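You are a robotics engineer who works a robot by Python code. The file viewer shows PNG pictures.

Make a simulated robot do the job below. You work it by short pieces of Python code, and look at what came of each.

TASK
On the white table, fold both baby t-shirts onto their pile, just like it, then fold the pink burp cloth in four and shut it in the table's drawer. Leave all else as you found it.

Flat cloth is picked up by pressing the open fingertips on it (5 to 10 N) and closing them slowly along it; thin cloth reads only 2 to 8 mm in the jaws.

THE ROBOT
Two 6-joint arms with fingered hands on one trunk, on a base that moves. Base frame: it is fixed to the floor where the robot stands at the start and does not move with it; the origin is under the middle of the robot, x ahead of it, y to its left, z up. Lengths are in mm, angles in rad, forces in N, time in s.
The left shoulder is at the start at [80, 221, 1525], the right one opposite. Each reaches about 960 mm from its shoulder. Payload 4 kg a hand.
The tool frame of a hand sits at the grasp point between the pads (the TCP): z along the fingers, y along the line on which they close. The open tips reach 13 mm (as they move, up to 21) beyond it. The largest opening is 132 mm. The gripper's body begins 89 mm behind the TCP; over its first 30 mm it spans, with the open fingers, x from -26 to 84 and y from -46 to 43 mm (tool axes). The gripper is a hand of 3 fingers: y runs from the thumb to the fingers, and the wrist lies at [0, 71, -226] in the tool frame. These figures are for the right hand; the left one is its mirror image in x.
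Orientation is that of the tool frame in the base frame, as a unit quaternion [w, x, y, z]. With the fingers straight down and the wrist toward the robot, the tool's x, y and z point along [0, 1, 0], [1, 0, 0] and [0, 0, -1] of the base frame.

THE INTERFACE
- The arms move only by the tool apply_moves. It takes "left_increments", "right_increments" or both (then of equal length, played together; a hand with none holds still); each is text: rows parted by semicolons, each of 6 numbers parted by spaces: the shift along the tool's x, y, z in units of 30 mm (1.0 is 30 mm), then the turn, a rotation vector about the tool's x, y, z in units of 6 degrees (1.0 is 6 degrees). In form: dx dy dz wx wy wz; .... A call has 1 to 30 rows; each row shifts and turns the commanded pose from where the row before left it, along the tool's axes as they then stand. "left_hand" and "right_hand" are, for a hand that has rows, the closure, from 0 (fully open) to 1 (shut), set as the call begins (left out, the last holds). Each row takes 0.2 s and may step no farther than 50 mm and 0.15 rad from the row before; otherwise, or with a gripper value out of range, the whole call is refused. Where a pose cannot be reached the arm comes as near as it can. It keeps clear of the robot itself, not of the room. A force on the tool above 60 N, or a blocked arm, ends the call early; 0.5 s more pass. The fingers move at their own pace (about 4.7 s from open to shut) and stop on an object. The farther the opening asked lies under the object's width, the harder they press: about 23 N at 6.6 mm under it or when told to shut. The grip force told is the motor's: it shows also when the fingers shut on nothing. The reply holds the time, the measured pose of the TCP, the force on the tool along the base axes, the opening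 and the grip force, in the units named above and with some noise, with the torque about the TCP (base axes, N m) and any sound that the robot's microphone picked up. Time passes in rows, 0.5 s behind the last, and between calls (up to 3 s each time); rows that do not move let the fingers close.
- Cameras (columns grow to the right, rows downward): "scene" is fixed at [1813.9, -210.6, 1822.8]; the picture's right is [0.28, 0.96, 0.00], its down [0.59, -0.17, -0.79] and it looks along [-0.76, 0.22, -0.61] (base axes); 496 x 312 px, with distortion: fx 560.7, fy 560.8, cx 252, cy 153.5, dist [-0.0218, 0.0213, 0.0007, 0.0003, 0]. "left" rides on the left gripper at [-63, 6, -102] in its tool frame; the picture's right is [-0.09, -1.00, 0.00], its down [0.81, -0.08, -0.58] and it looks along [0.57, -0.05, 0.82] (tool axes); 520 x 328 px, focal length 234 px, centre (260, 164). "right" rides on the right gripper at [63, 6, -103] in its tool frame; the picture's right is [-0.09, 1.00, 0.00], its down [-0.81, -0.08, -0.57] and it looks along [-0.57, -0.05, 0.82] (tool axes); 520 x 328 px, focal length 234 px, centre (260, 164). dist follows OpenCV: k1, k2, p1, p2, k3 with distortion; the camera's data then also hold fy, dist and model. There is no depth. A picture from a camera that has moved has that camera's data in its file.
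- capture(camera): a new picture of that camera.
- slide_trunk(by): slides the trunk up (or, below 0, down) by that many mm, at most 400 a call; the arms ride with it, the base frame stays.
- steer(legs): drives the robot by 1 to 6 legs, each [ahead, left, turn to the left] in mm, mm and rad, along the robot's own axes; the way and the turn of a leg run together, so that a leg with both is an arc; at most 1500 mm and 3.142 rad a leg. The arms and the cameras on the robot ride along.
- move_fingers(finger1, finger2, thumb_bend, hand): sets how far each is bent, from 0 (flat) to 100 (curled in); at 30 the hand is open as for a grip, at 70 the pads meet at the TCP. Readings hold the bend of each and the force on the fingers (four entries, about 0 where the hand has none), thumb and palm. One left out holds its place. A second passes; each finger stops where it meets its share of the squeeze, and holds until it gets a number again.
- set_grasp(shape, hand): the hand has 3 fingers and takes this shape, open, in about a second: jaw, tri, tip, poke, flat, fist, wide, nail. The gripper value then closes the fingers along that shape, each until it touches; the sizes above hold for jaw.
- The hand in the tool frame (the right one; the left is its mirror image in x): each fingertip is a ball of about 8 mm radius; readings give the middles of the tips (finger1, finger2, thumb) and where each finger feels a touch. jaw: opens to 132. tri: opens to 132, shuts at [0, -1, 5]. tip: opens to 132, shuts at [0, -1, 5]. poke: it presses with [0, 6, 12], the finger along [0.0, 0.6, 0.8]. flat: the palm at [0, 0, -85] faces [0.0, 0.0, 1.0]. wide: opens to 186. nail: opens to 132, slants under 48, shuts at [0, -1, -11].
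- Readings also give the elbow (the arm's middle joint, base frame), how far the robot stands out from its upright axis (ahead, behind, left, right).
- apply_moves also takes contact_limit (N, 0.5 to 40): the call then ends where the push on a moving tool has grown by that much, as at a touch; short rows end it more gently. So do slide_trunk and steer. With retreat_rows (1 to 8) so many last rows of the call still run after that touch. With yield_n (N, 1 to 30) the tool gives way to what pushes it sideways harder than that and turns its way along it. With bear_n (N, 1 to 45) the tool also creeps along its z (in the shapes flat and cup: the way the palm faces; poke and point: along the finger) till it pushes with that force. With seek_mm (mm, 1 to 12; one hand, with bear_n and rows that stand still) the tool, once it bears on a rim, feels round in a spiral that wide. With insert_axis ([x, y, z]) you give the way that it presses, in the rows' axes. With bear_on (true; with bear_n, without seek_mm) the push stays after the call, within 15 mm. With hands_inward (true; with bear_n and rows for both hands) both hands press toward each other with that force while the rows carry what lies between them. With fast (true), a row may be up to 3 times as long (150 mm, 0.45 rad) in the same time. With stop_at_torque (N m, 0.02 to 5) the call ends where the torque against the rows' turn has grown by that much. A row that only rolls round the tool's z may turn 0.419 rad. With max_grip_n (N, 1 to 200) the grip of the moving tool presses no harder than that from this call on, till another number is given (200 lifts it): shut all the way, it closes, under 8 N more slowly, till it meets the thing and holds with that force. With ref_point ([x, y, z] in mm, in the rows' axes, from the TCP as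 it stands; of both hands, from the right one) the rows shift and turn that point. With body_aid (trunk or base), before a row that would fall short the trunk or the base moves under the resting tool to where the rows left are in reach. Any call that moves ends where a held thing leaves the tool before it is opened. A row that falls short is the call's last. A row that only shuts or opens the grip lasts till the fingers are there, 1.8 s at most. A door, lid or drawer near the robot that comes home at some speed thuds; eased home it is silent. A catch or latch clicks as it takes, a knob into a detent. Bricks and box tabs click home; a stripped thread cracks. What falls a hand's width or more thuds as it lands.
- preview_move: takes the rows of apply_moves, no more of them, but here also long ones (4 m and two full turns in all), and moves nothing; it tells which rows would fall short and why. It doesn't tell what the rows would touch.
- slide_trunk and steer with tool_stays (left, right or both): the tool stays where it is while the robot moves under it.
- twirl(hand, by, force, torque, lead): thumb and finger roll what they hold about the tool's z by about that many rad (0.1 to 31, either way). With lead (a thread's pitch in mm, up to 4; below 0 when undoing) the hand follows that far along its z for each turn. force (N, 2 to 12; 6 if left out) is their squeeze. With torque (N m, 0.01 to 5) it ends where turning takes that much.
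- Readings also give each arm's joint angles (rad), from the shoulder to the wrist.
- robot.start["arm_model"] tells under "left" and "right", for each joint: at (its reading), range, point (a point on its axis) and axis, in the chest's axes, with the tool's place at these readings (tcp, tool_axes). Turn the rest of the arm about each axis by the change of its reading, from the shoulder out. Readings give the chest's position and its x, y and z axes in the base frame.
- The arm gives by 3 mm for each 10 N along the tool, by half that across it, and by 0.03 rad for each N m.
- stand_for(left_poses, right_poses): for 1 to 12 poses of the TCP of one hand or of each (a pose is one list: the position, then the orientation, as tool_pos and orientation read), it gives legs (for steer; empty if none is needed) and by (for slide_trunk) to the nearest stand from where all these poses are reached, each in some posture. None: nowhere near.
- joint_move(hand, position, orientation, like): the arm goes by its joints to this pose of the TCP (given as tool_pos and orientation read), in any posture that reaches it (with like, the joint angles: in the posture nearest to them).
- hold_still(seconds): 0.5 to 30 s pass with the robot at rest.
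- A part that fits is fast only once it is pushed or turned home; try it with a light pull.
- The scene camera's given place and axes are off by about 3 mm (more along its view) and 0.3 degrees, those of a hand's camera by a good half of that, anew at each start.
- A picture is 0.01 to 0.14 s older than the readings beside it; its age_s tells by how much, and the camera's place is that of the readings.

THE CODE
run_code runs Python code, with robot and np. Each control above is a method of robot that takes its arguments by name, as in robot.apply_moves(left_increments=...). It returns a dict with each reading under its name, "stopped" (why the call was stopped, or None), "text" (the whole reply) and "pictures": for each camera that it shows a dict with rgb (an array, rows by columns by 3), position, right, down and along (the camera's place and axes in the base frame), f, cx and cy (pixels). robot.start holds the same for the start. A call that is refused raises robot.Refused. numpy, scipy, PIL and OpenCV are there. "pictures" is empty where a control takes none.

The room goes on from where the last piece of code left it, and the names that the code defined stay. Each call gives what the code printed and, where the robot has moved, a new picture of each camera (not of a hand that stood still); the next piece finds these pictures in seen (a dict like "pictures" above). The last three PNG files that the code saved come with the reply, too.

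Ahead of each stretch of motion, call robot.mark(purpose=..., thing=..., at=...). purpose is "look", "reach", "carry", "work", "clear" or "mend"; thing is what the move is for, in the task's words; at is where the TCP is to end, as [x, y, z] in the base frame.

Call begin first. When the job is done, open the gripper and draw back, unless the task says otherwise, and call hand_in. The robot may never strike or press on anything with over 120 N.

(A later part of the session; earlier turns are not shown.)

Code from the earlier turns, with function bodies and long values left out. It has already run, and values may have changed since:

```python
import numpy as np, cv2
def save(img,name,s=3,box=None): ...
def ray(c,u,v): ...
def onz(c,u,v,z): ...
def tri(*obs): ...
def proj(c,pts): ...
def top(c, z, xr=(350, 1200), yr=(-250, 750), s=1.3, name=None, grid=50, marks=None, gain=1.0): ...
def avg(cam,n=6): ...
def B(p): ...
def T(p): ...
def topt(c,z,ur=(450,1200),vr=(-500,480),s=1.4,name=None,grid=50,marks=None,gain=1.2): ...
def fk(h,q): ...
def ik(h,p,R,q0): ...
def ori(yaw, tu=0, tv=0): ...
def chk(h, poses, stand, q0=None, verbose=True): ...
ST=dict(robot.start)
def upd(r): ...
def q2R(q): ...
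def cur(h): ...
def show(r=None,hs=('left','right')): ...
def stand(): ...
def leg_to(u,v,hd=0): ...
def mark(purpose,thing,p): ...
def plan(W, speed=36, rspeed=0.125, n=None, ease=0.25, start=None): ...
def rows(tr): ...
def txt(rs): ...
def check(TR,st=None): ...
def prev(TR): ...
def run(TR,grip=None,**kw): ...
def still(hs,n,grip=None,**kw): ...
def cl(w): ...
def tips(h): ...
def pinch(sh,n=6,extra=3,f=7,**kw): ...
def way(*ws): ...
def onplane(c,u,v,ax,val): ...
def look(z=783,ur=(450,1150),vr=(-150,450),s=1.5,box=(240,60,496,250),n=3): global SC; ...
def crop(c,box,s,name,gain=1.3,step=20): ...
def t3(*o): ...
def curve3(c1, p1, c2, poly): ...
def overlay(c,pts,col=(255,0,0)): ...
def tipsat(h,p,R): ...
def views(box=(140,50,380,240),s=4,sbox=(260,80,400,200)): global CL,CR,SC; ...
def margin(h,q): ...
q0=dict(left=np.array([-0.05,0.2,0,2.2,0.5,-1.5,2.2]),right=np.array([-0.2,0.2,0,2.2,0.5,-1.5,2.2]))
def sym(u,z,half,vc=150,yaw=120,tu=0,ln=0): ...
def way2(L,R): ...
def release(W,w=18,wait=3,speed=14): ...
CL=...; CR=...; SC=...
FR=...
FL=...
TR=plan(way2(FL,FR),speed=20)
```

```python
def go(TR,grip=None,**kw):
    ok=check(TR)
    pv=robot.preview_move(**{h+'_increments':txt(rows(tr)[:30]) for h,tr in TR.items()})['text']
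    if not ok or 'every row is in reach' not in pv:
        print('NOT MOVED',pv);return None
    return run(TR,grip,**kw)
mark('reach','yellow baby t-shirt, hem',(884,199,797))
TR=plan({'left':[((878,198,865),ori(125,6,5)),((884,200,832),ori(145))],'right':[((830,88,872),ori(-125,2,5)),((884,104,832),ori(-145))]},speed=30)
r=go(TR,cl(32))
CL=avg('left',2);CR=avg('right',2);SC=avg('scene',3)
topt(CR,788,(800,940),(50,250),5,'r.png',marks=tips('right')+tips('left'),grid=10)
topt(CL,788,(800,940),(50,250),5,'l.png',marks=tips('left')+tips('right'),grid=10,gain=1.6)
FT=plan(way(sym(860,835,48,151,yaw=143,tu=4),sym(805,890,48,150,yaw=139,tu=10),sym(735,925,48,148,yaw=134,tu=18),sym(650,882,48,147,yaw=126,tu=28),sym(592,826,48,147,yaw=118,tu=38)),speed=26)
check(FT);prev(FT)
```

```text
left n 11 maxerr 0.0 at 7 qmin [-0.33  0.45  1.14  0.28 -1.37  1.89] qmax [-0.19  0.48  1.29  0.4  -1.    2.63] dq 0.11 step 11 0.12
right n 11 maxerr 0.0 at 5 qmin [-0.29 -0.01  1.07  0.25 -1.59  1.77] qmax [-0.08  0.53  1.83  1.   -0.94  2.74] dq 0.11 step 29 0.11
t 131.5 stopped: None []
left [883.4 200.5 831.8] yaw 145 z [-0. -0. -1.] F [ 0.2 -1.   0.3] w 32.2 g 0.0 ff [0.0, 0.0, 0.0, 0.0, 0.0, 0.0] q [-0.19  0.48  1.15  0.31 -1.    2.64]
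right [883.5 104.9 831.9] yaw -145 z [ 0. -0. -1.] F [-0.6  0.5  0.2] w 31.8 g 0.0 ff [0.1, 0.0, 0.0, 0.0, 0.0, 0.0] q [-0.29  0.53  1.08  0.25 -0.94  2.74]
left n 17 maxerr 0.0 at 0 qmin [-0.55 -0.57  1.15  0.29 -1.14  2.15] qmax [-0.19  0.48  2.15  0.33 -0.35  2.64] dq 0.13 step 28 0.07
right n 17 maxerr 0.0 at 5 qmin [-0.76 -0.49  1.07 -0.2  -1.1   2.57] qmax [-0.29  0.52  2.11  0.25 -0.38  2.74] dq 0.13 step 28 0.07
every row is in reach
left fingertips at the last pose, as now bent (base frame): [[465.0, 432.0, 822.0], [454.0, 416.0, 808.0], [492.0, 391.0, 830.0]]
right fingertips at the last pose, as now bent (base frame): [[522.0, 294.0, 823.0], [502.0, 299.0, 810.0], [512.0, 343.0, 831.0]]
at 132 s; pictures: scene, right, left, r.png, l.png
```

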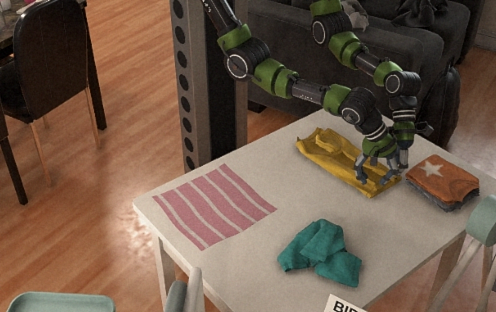

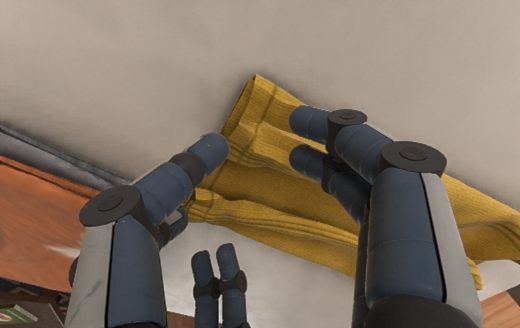

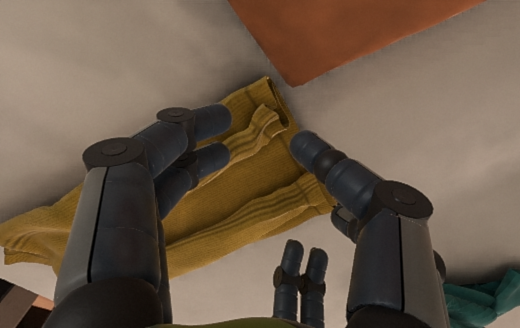

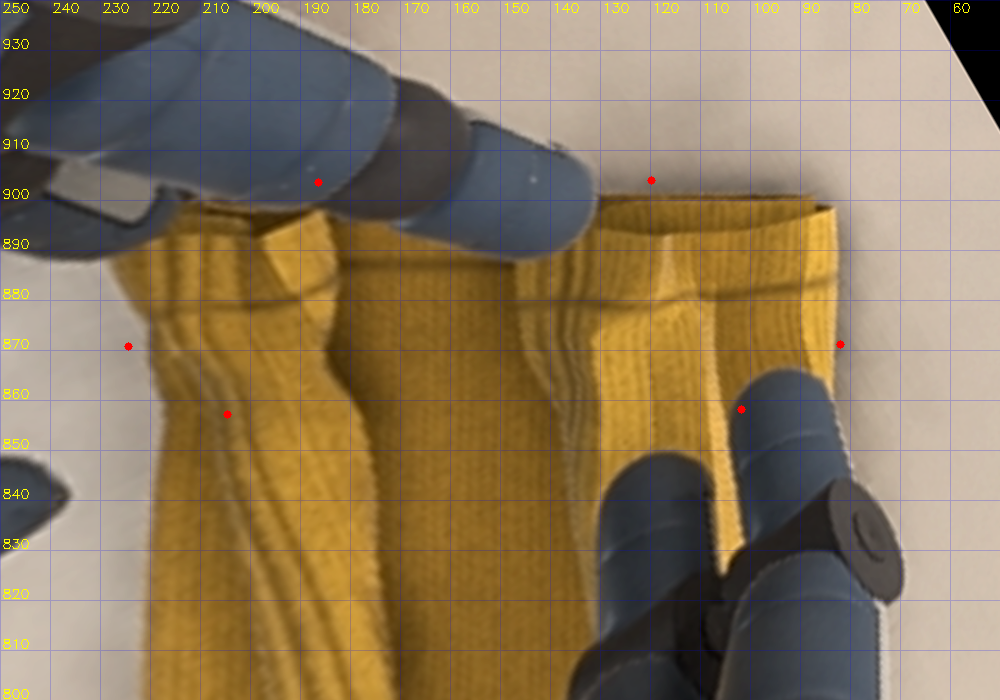

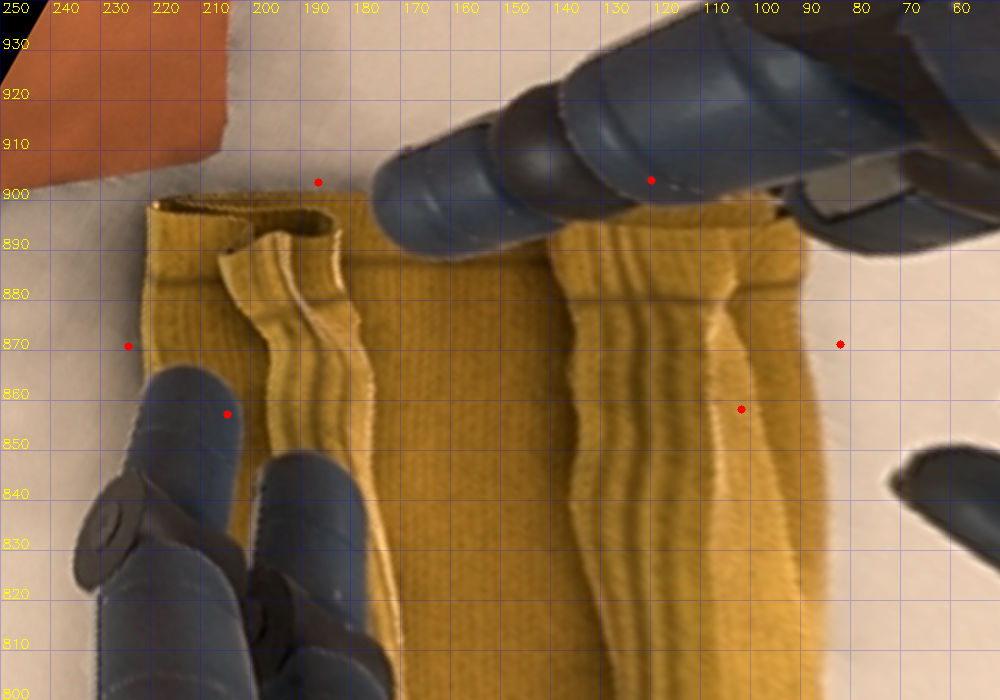

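```python
TR=plan({'left':[((886,196,800),ori(145))],'right':[((886,108,800),ori(-145))]},n=3)
r=run(TR)
r=still(('left','right'),4,bear_n=8)
r=pinch({'left':(-10,4,0),'right':(-10,-4,0)},n=6,extra=2,f=8)
print(ST['left_fingertips'],ST['right_fingertips'])
views(sbox=(280,110,420,215))
```

```text
t 132.8 stopped: None []
left [886.4 195.7 800.3] yaw 145 z [-0.  0. -1.] F [-0.1 -0.9  0.5] w 32.2 g 0.1 ff [0.0, 0.1, 0.1, 0.1, 0.1, 0.1] q [-0.2   0.51  1.02  0.34 -0.9   2.61]
right [886.1 107.9 800. ] yaw -145 z [-0.  0. -1.] F [ 0.3 -0.1  1.1] w 31.8 g 0.0 ff [0.0, 0.0, 0.1, 0.1, 0.0, 0.1] q [-0.29  0.56  0.93  0.28 -0.84  2.71]
t 134.3 stopped: None []
left [886.2 196.3 796.4] yaw 145 z [-0.01  0.   -1.  ] F [-0.8 -0.4  8.2] w 32.9 g 0.0 ff [0.0, 0.0, 0.1, 0.1, 0.1, 0.0] q [-0.2   0.52  0.99  0.34 -0.88  2.6 ]
right [886.4 107.5 796.8] yaw -145 z [-0.01  0.   -1.  ] F [-0.7  0.6  7.3] w 31.8 g 0.0 ff [0.1, 0.1, 0.0, 0.0, 0.0, 0.0] q [-0.29  0.57  0.9   0.28 -0.82  2.7 ]
t 136.6 stopped: None []
left [878.1 199.8 796.2] yaw 145 z [ 0.  0. -1.] F [ 0.1 -1.1  7.1] w 0.0 g 23.3 ff [0.0, 0.0, 0.0, 0.0, 0.1, 0.1] q [-0.19  0.48  1.04  0.34 -0.9   2.6 ]
right [877.2 103.6 796.7] yaw -145 z [-0.  0. -1.] F [-0.5  0.3  6.7] w 0.0 g 23.3 ff [0.0, 0.1, 0.0, 0.1, 0.1, 0.0] q [-0.29  0.53  0.97  0.28 -0.85  2.7 ]
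[[-12.0, 5.9, 4.7], [12.0, 7.7, 4.5], [0.5, -7.0, 3.3]] [[12.4, 3.9, 6.0], [-12.0, 6.6, 3.5], [0.0, -7.2, 4.1]]
at 137 s; pictures: scene, right, left, l.png, r.png, s.png
```

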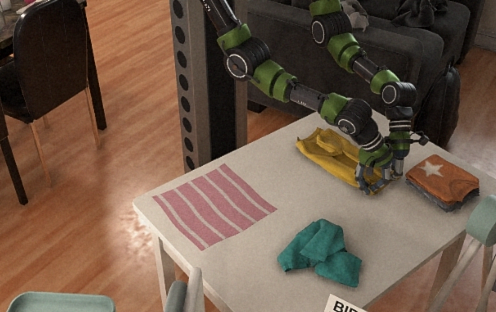

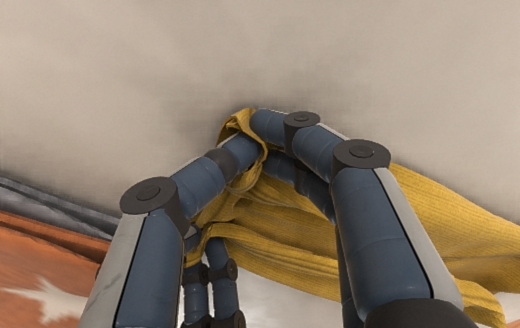

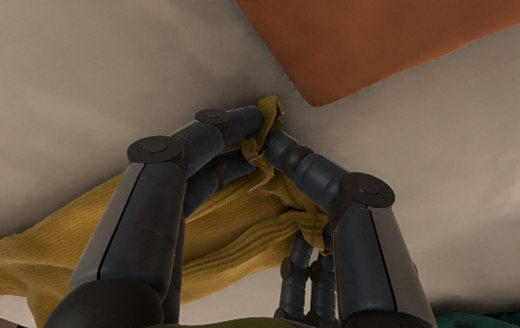

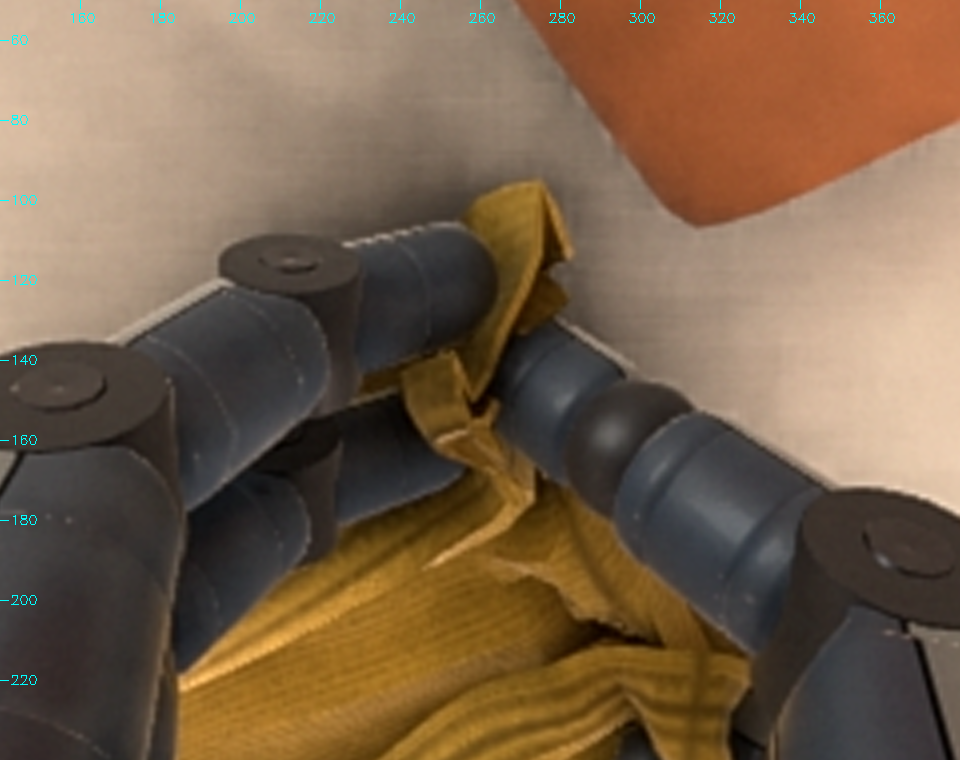

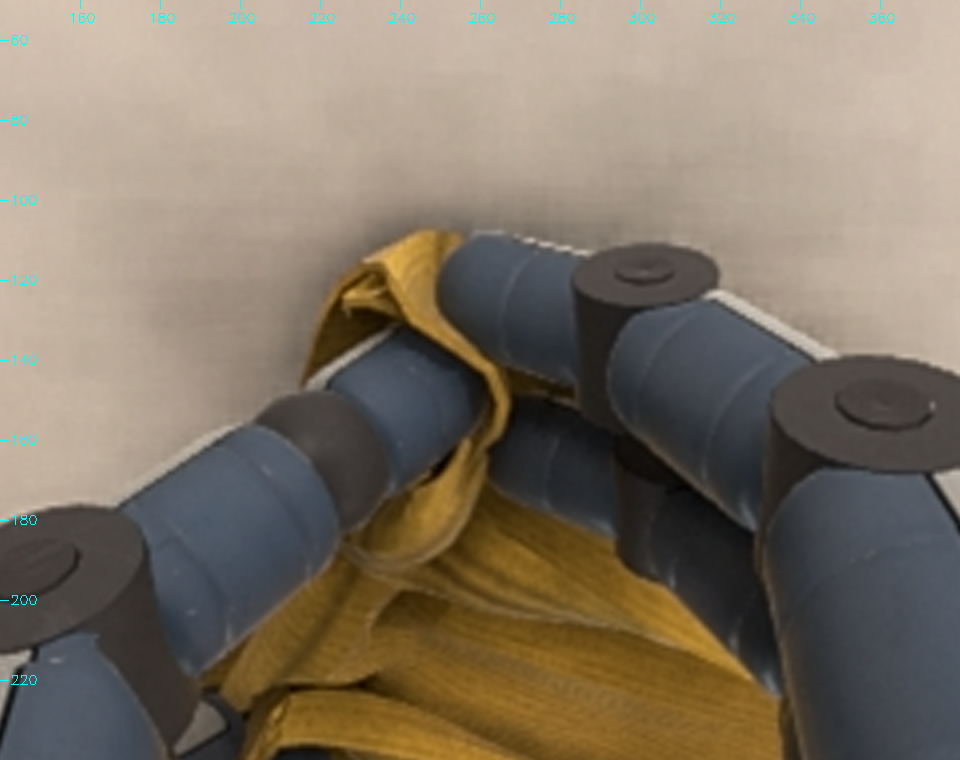

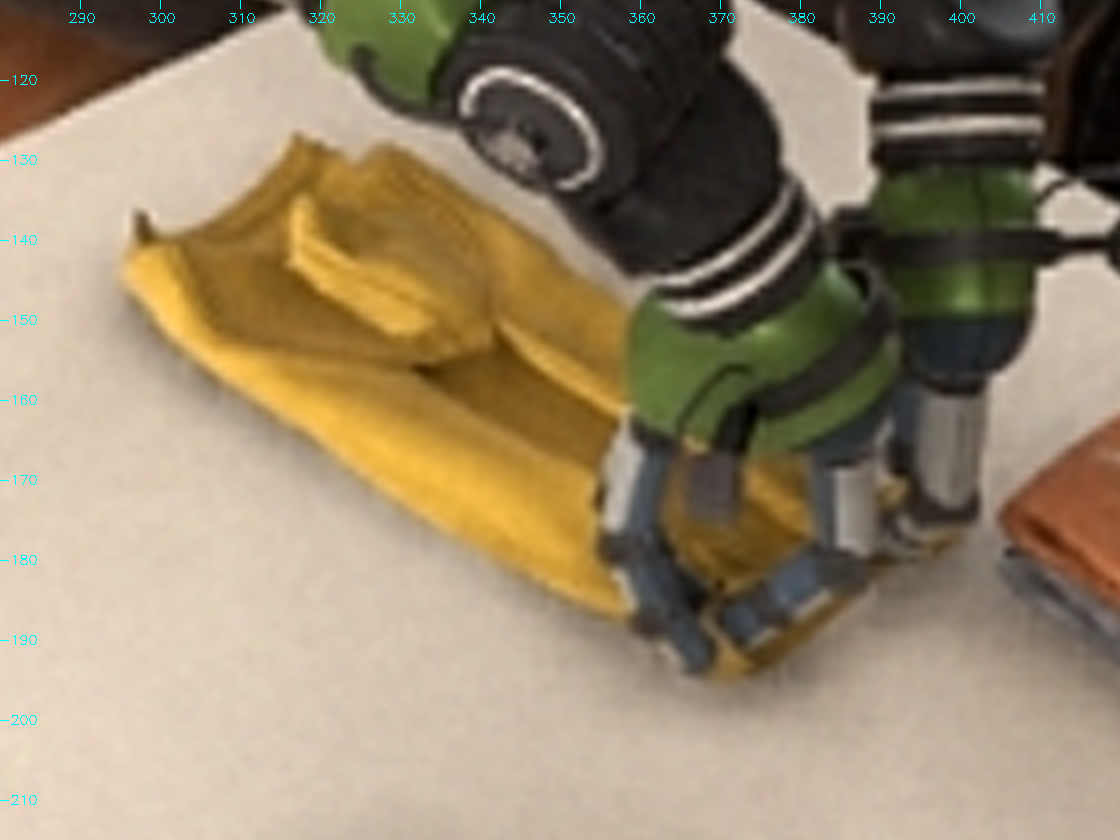

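```python
mark('work','yellow baby t-shirt: fold in half',(592,195,826))
FT=plan(way(sym(858,835,48,151,yaw=143,tu=4),sym(805,888,48,150,yaw=139,tu=10),sym(735,925,48,148,yaw=134,tu=18)),speed=26)
r=go(FT)
views(box=(60,0,500,300),s=3,sbox=(270,80,410,205))
```

```text
left n 10 maxerr 0.0 at 3 qmin [-0.28 -0.05  1.05  0.29 -1.12  2.53] qmax [-0.19  0.47  2.05  0.34 -0.9   2.61] dq 0.14 step 25 0.05
right n 10 maxerr 0.0 at 3 qmin [-0.41 -0.    0.97  0.18 -1.09  2.66] qmax [-0.29  0.52  2.    0.28 -0.85  2.72] dq 0.15 step 25 0.05
t 139.9 stopped: None []
left [733.  195.9 921.3] yaw 133 z [ 0.31  0.   -0.95] F [ 1.2  0.1 -0.1] w 0.0 g 23.0 ff [0.0, 0.0, 0.1, 0.1, 0.0, 0.0] q [-0.29 -0.05  2.04  0.28 -1.09  2.54]
right [733.7 100.8 921.5] yaw -133 z [ 0.31 -0.   -0.95] F [0.6 0.3 0.6] w 0.0 g 23.5 ff [0.0, 0.0, 0.0, 0.1, 0.0, 0.1] q [-0.41 -0.    2.    0.18 -1.07  2.66]
at 141 s; pictures: scene, right, left, l.png, r.png, s.png
```

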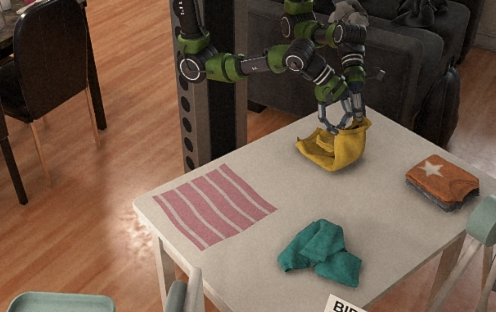

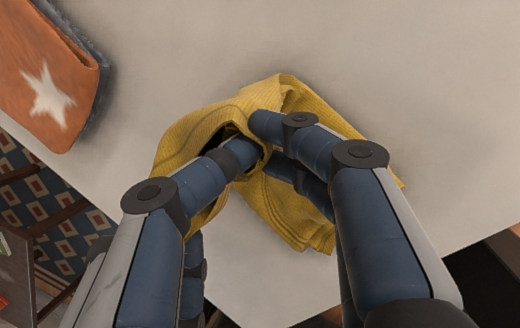

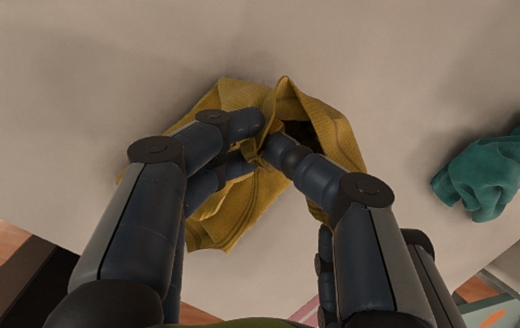

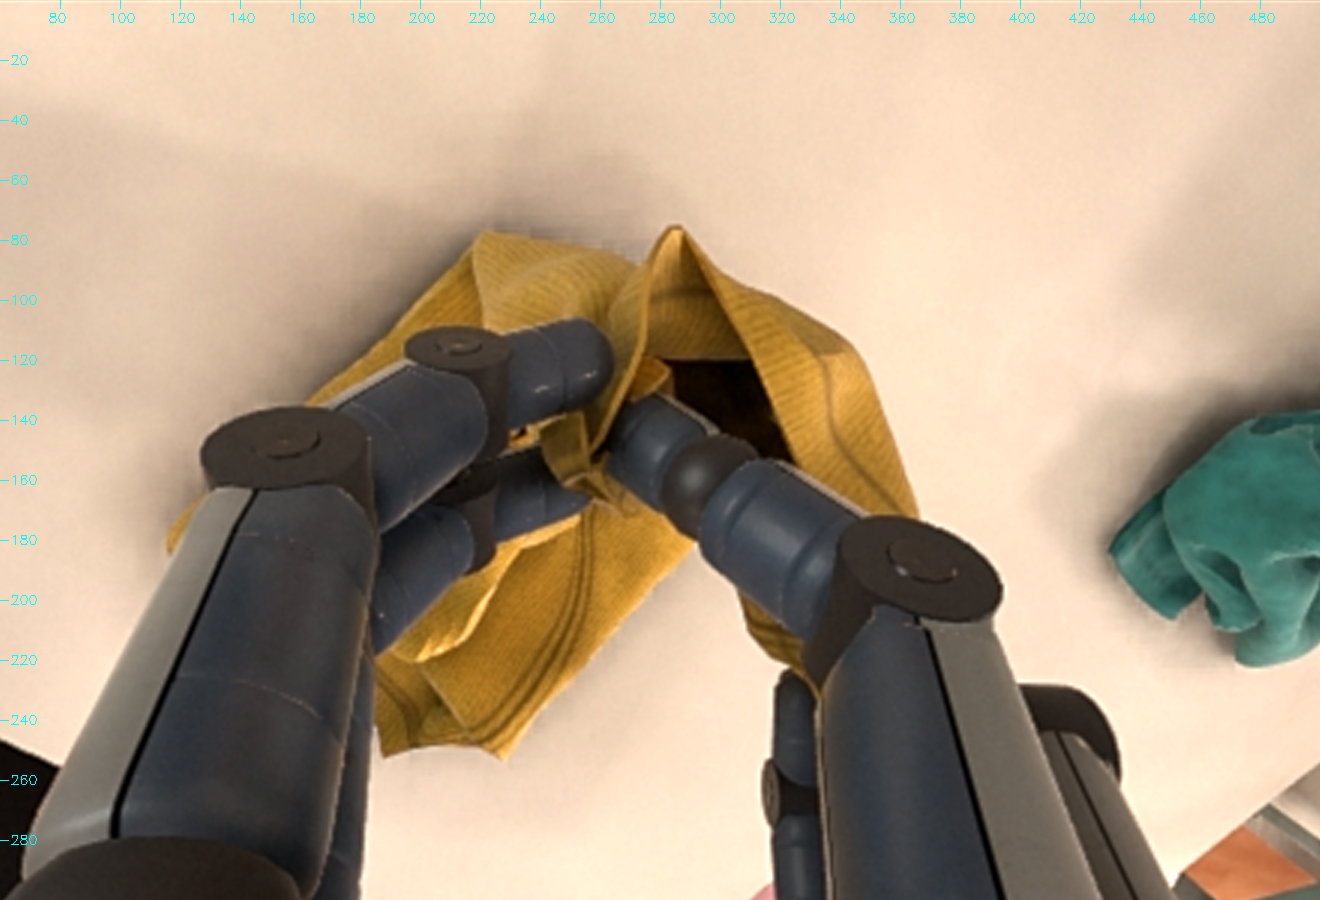

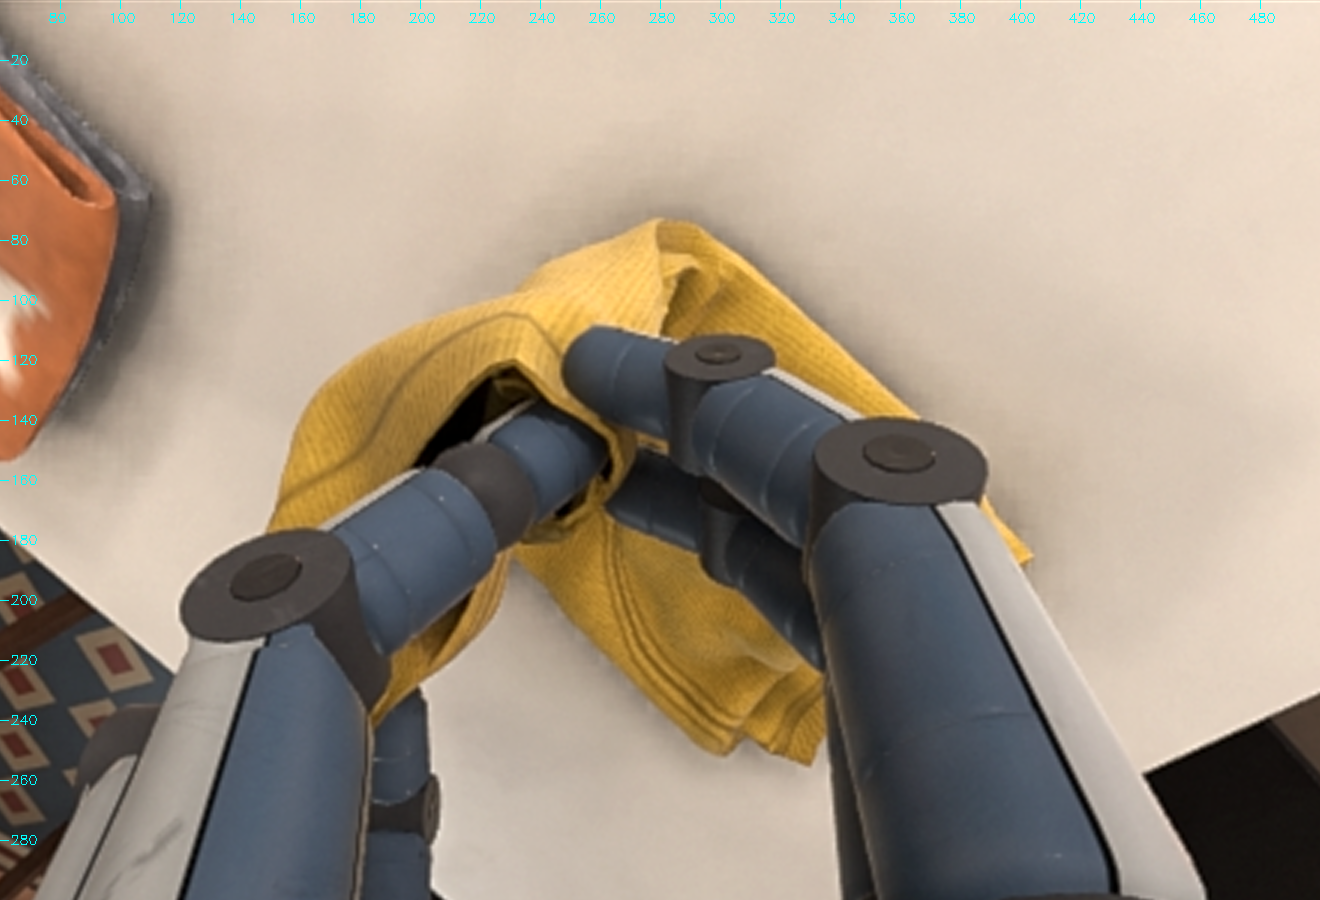

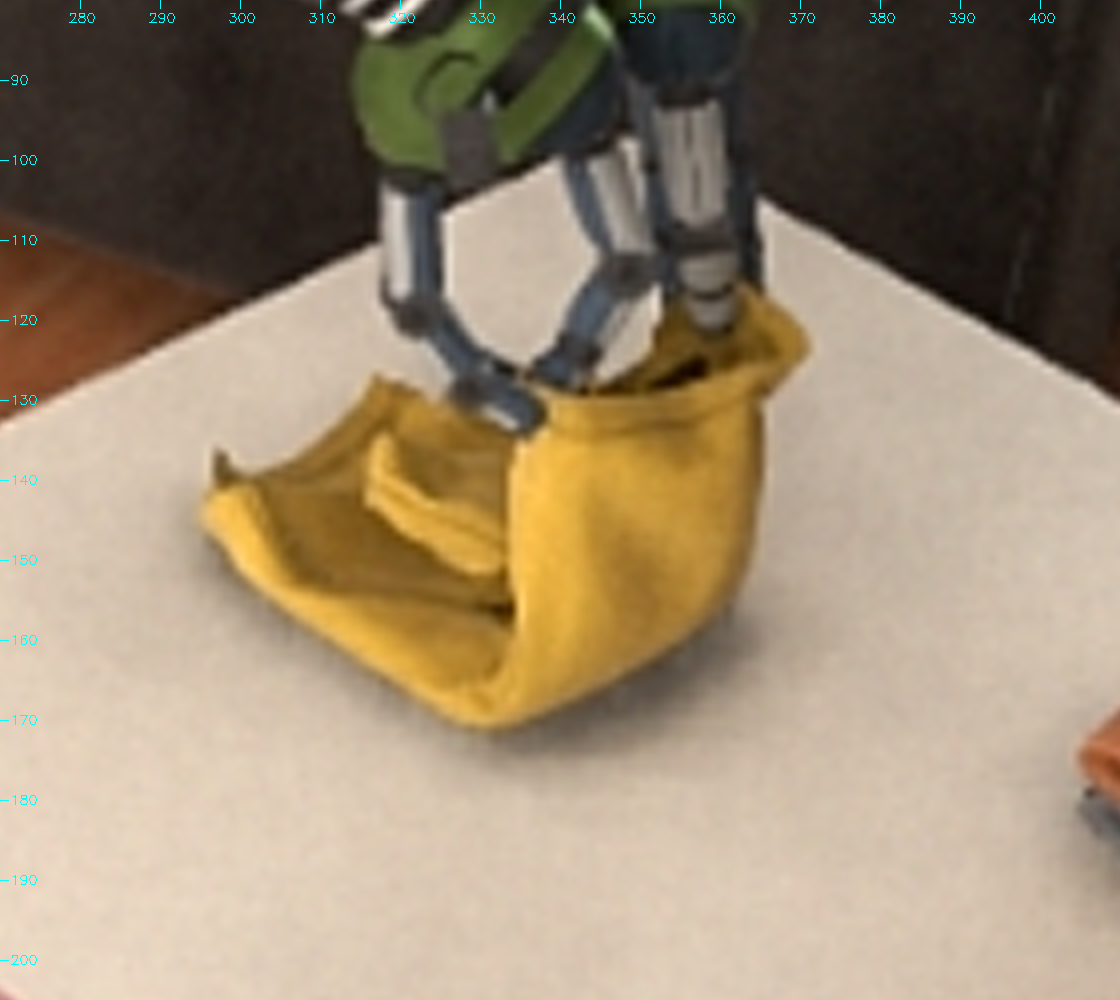

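```python
FT=plan(way(sym(660,888,48,147,yaw=127,tu=27),sym(612,848,48,146,yaw=121,tu=34),sym(590,826,48,146,yaw=118,tu=38)),speed=24)
r=go(FT)
views(box=(60,0,500,300),s=3,sbox=(270,80,410,205))
topt(SC,800,(520,820),(0,300),3,'top.png');
```

```text
left n 9 maxerr 0.0 at 7 qmin [-0.56 -0.57  2.04  0.29 -1.09  2.18] qmax [-0.29 -0.06  2.15  0.32 -0.35  2.54] dq 0.12 step 24 0.06
right n 9 maxerr 0.0 at 2 qmin [-0.76 -0.5   2.   -0.21 -1.07  2.56] qmax [-0.42 -0.01  2.1   0.17 -0.38  2.74] dq 0.11 step 24 0.06
t 147.4 stopped: None []
left [590.  194.5 826.1] yaw 112 z [ 0.61 -0.01 -0.79] F [3.  1.2 0.3] w 0.0 g 23.1 ff [0.1, 0.0, 0.0, 0.0, 0.0, 0.0] q [-0.55 -0.56  2.04  0.35 -0.37  2.12]
right [590.4  96.1 825.9] yaw -112 z [ 0.61  0.   -0.79] F [-0.1  0.5  0.5] w 0.0 g 23.3 ff [0.1, 0.0, 0.0, 0.0, 0.0, 0.0] q [-0.72 -0.5   2.   -0.1  -0.37  2.61]
at 148 s; pictures: scene, right, left, r.png, s.png, top.png
```

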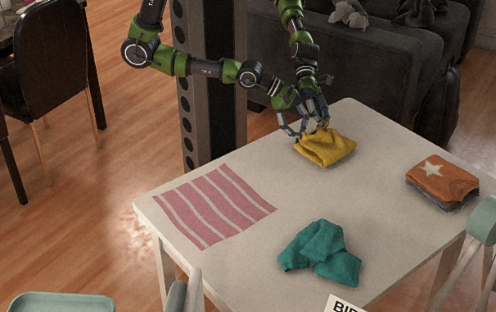

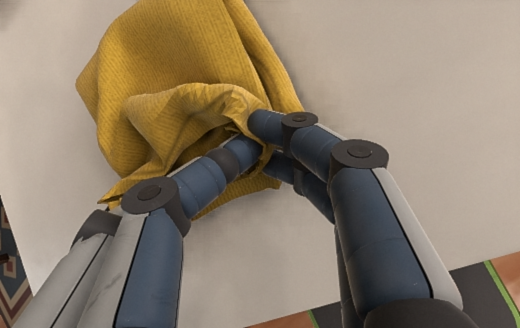

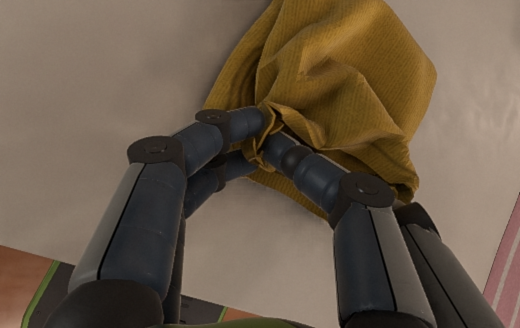

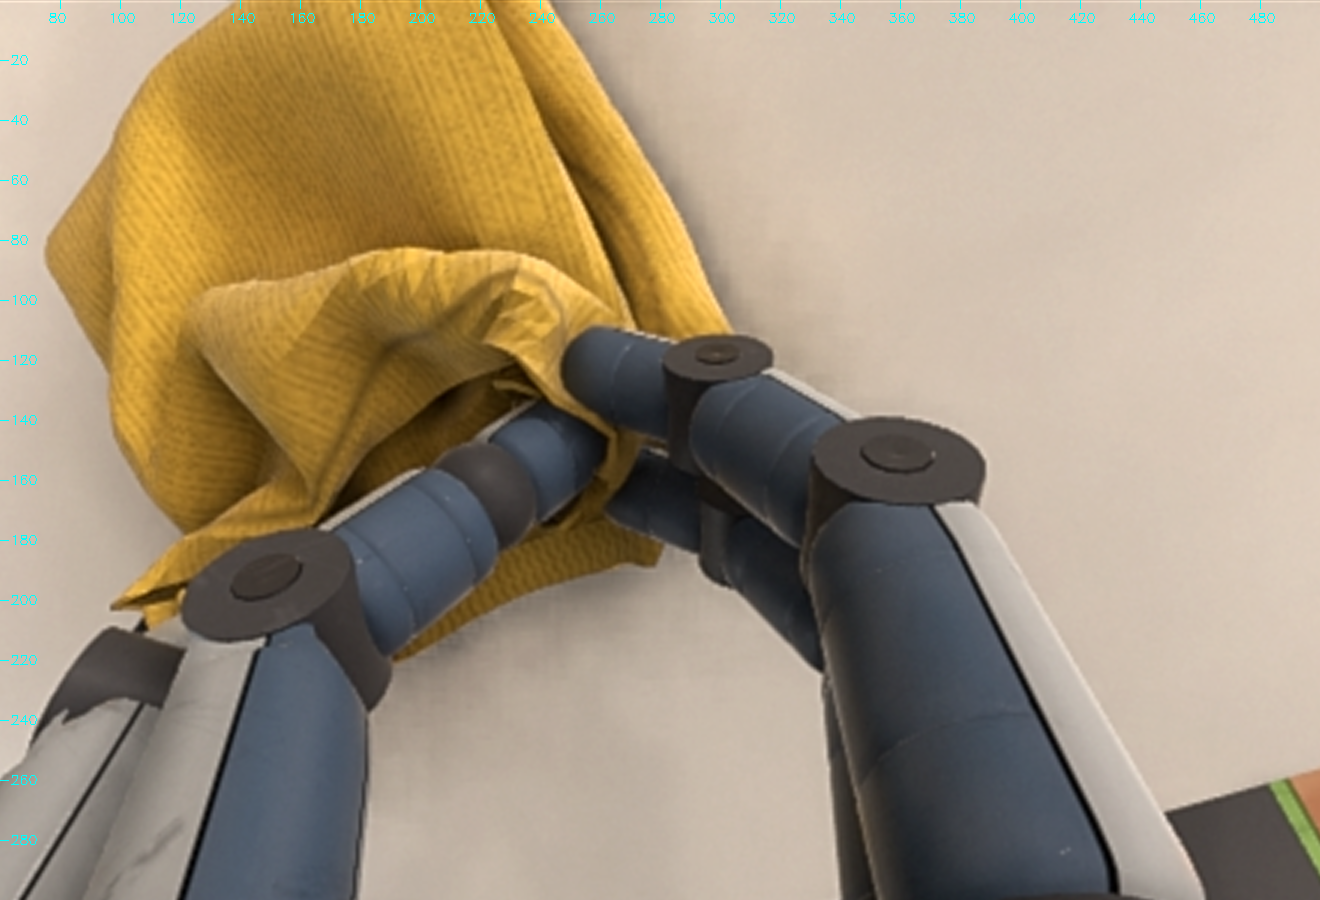

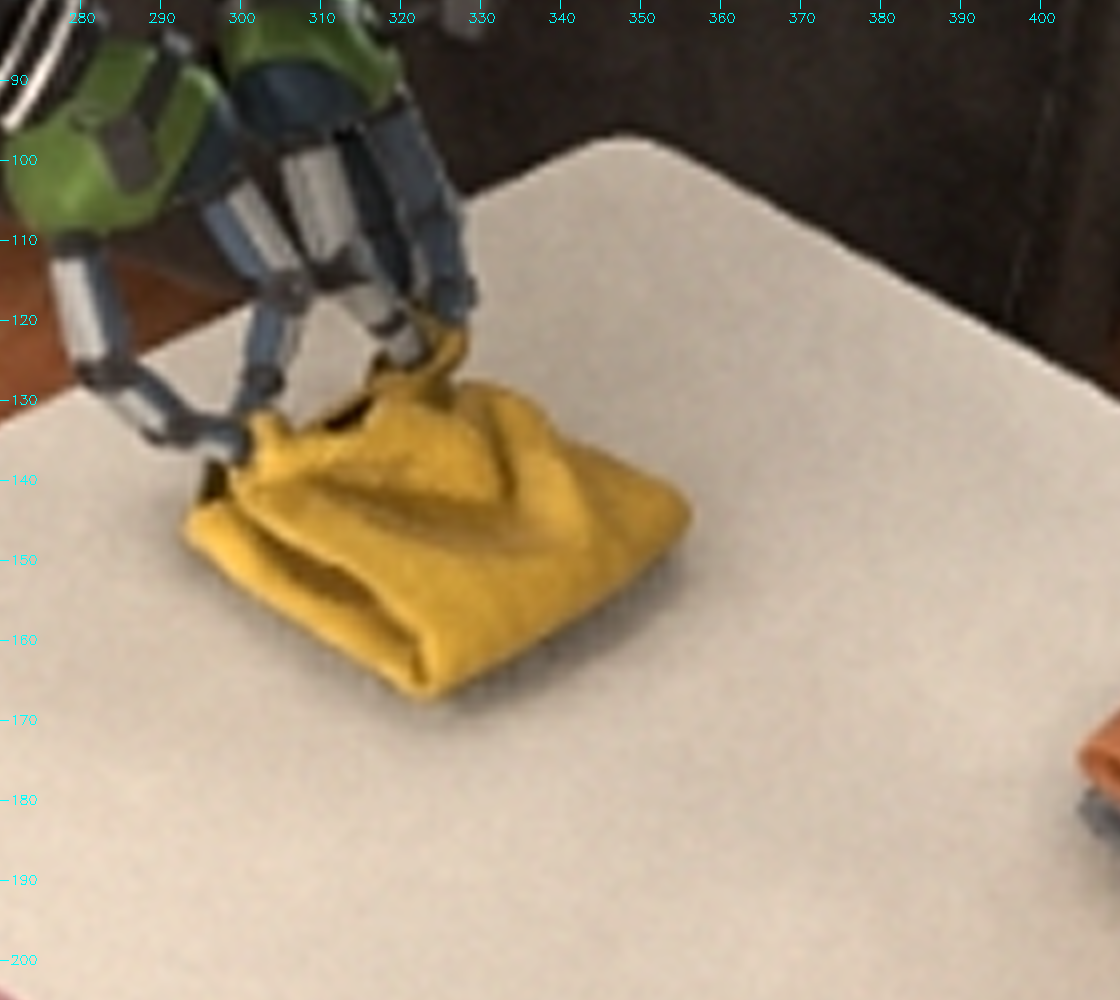

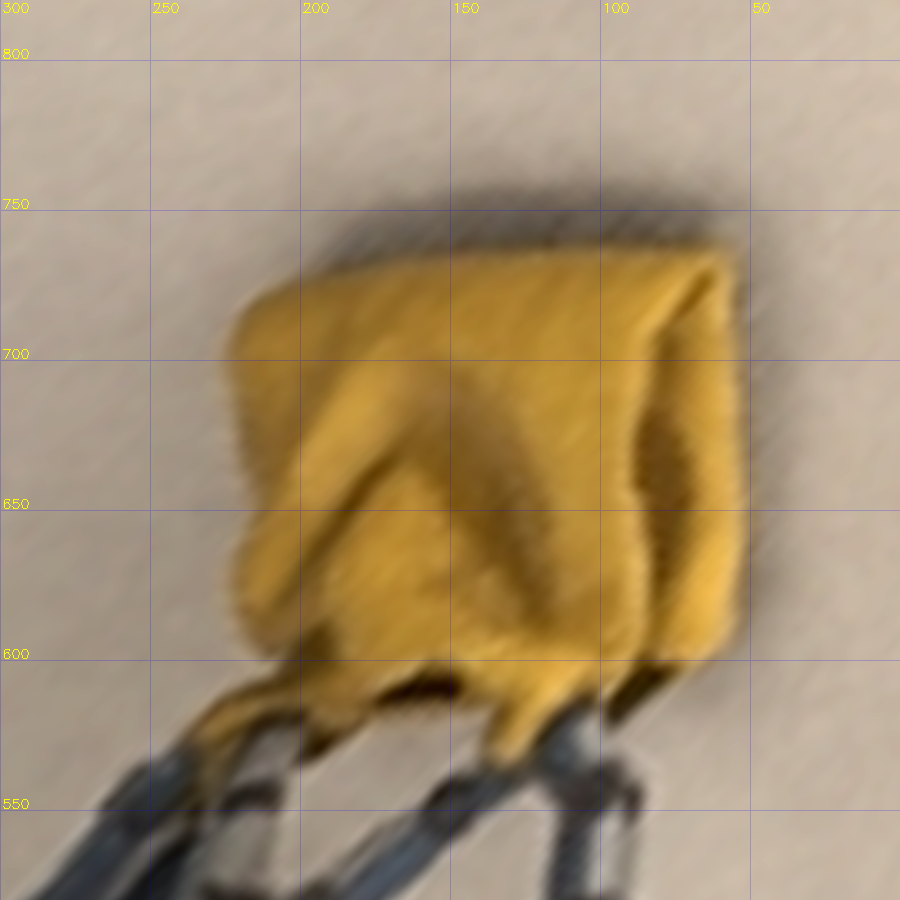

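```python
mark('clear','yellow baby t-shirt',(535,215,870))
TR=plan(way(sym(584,826,56,146,yaw=118,tu=38),sym(552,826,68,146,yaw=118,tu=38),sym(535,872,72,146,yaw=122,tu=28)),speed=13)
TR={h:[t[0]]*2+t for h,t in TR.items()}
r=go(TR,cl(20))
views(box=(100,0,480,240),s=3,sbox=(280,110,370,180))
topt(SC,800,(520,820),(0,300),3,'top.png');
```

```text
left n 11 maxerr 0.0 at 4 qmin [-0.59 -0.71  2.05  0.22 -0.59  2.09] qmax [-0.54 -0.58  2.31  0.37 -0.28  2.39] dq 0.09 step 15 0.05
right n 11 maxerr 0.0 at 5 qmin [-0.84 -0.63  2.01 -0.42 -0.63  2.68] qmax [-0.75 -0.5   2.27 -0.14 -0.35  2.97] dq 0.12 step 15 0.05
t 152.2 stopped: None []
left [534.8 217.1 872.2] yaw 119 z [ 0.47  0.   -0.88] F [ 2.2  1.1 -0.5] w 20.3 g 0.2 ff [0.0, 0.0, 0.1, 0.0, 0.1, 0.0] q [-0.55 -0.69  2.3   0.21 -0.6   2.41]
right [534.7  75.1 872.1] yaw -119 z [ 0.47 -0.   -0.88] F [ 0.2  0.9 -0.1] w 21.0 g 0.1 ff [0.1, 0.0, 0.0, 0.0, 0.0, 0.1] q [-0.77 -0.61  2.27 -0.12 -0.64  2.79]
at 152 s; pictures: scene, right, left, r.png, s.png, top.png
```

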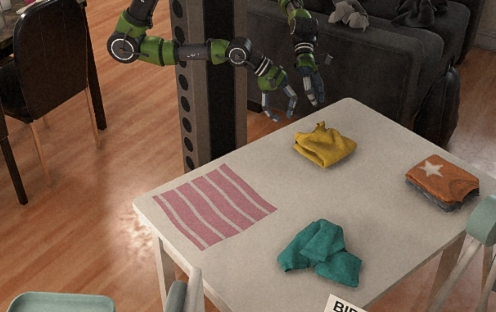

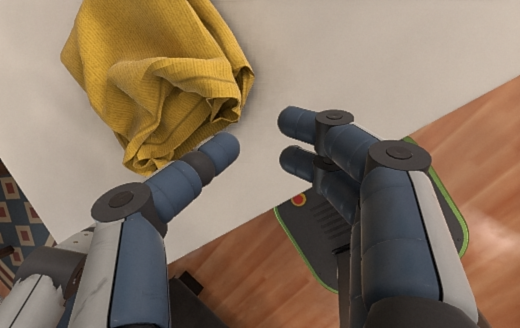

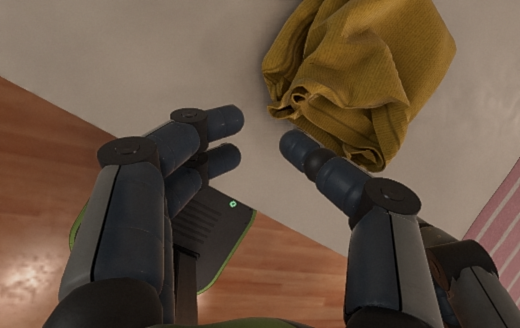

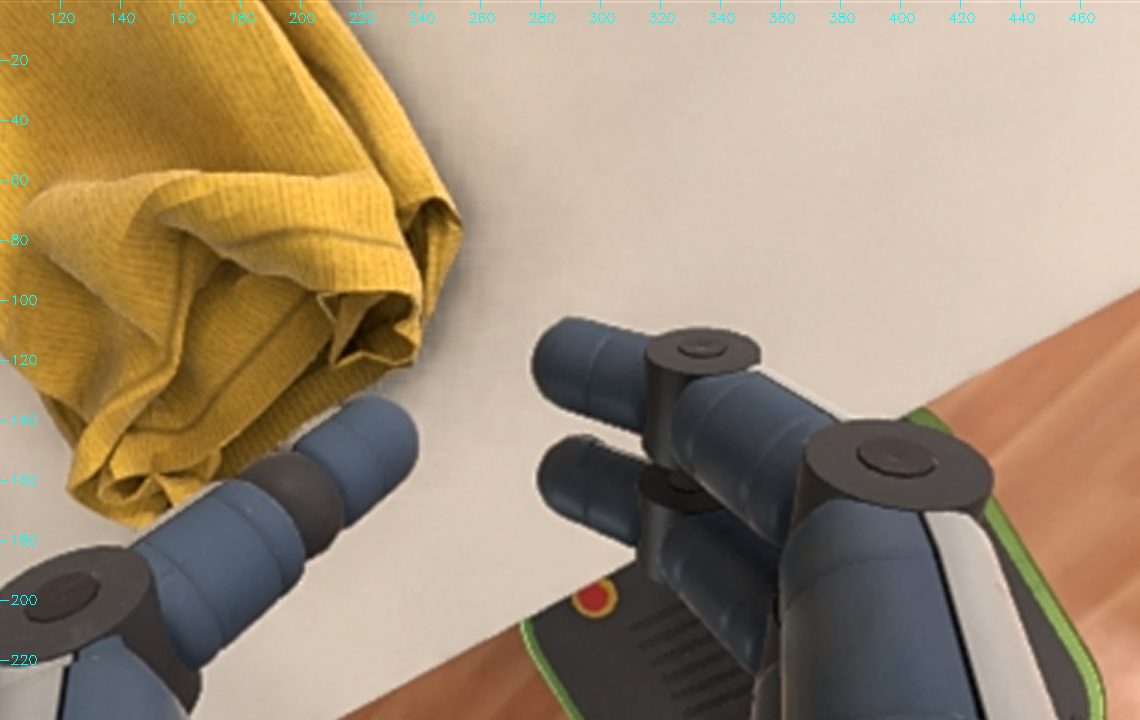

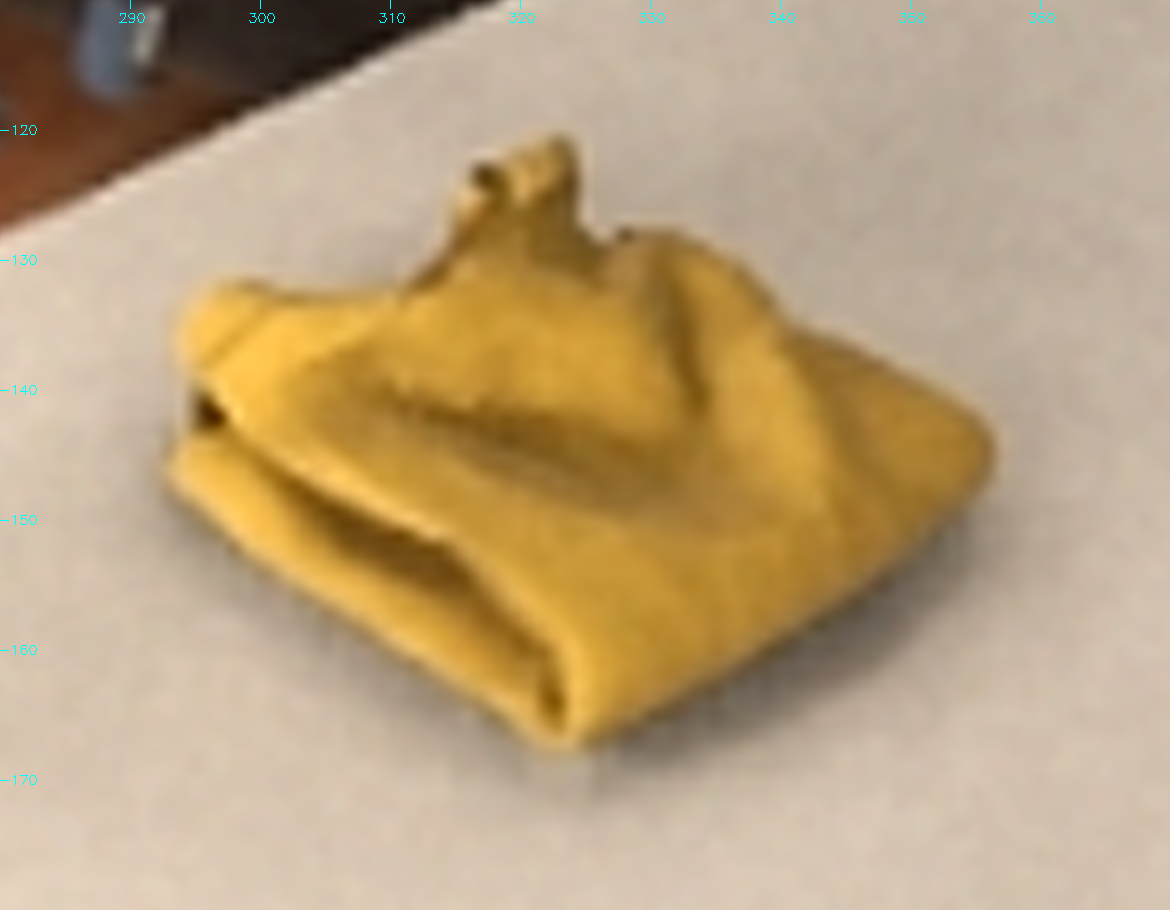

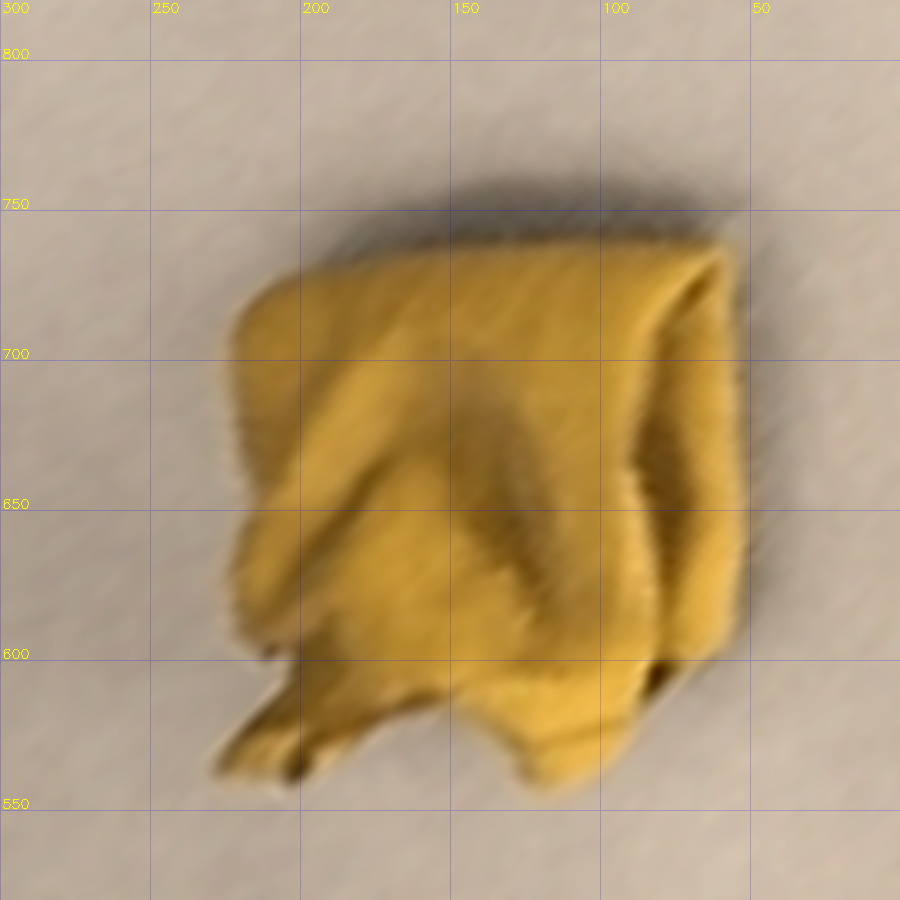

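```python
CL=avg('left',4);CR=avg('right',4)
crop(CL,(240,0,480,190),6,'l.png',1.7,step=10);crop(CR,(40,0,280,190),6,'r.png',1.2,step=10)
```

```text
at 152 s; pictures: l.png, r.png
```

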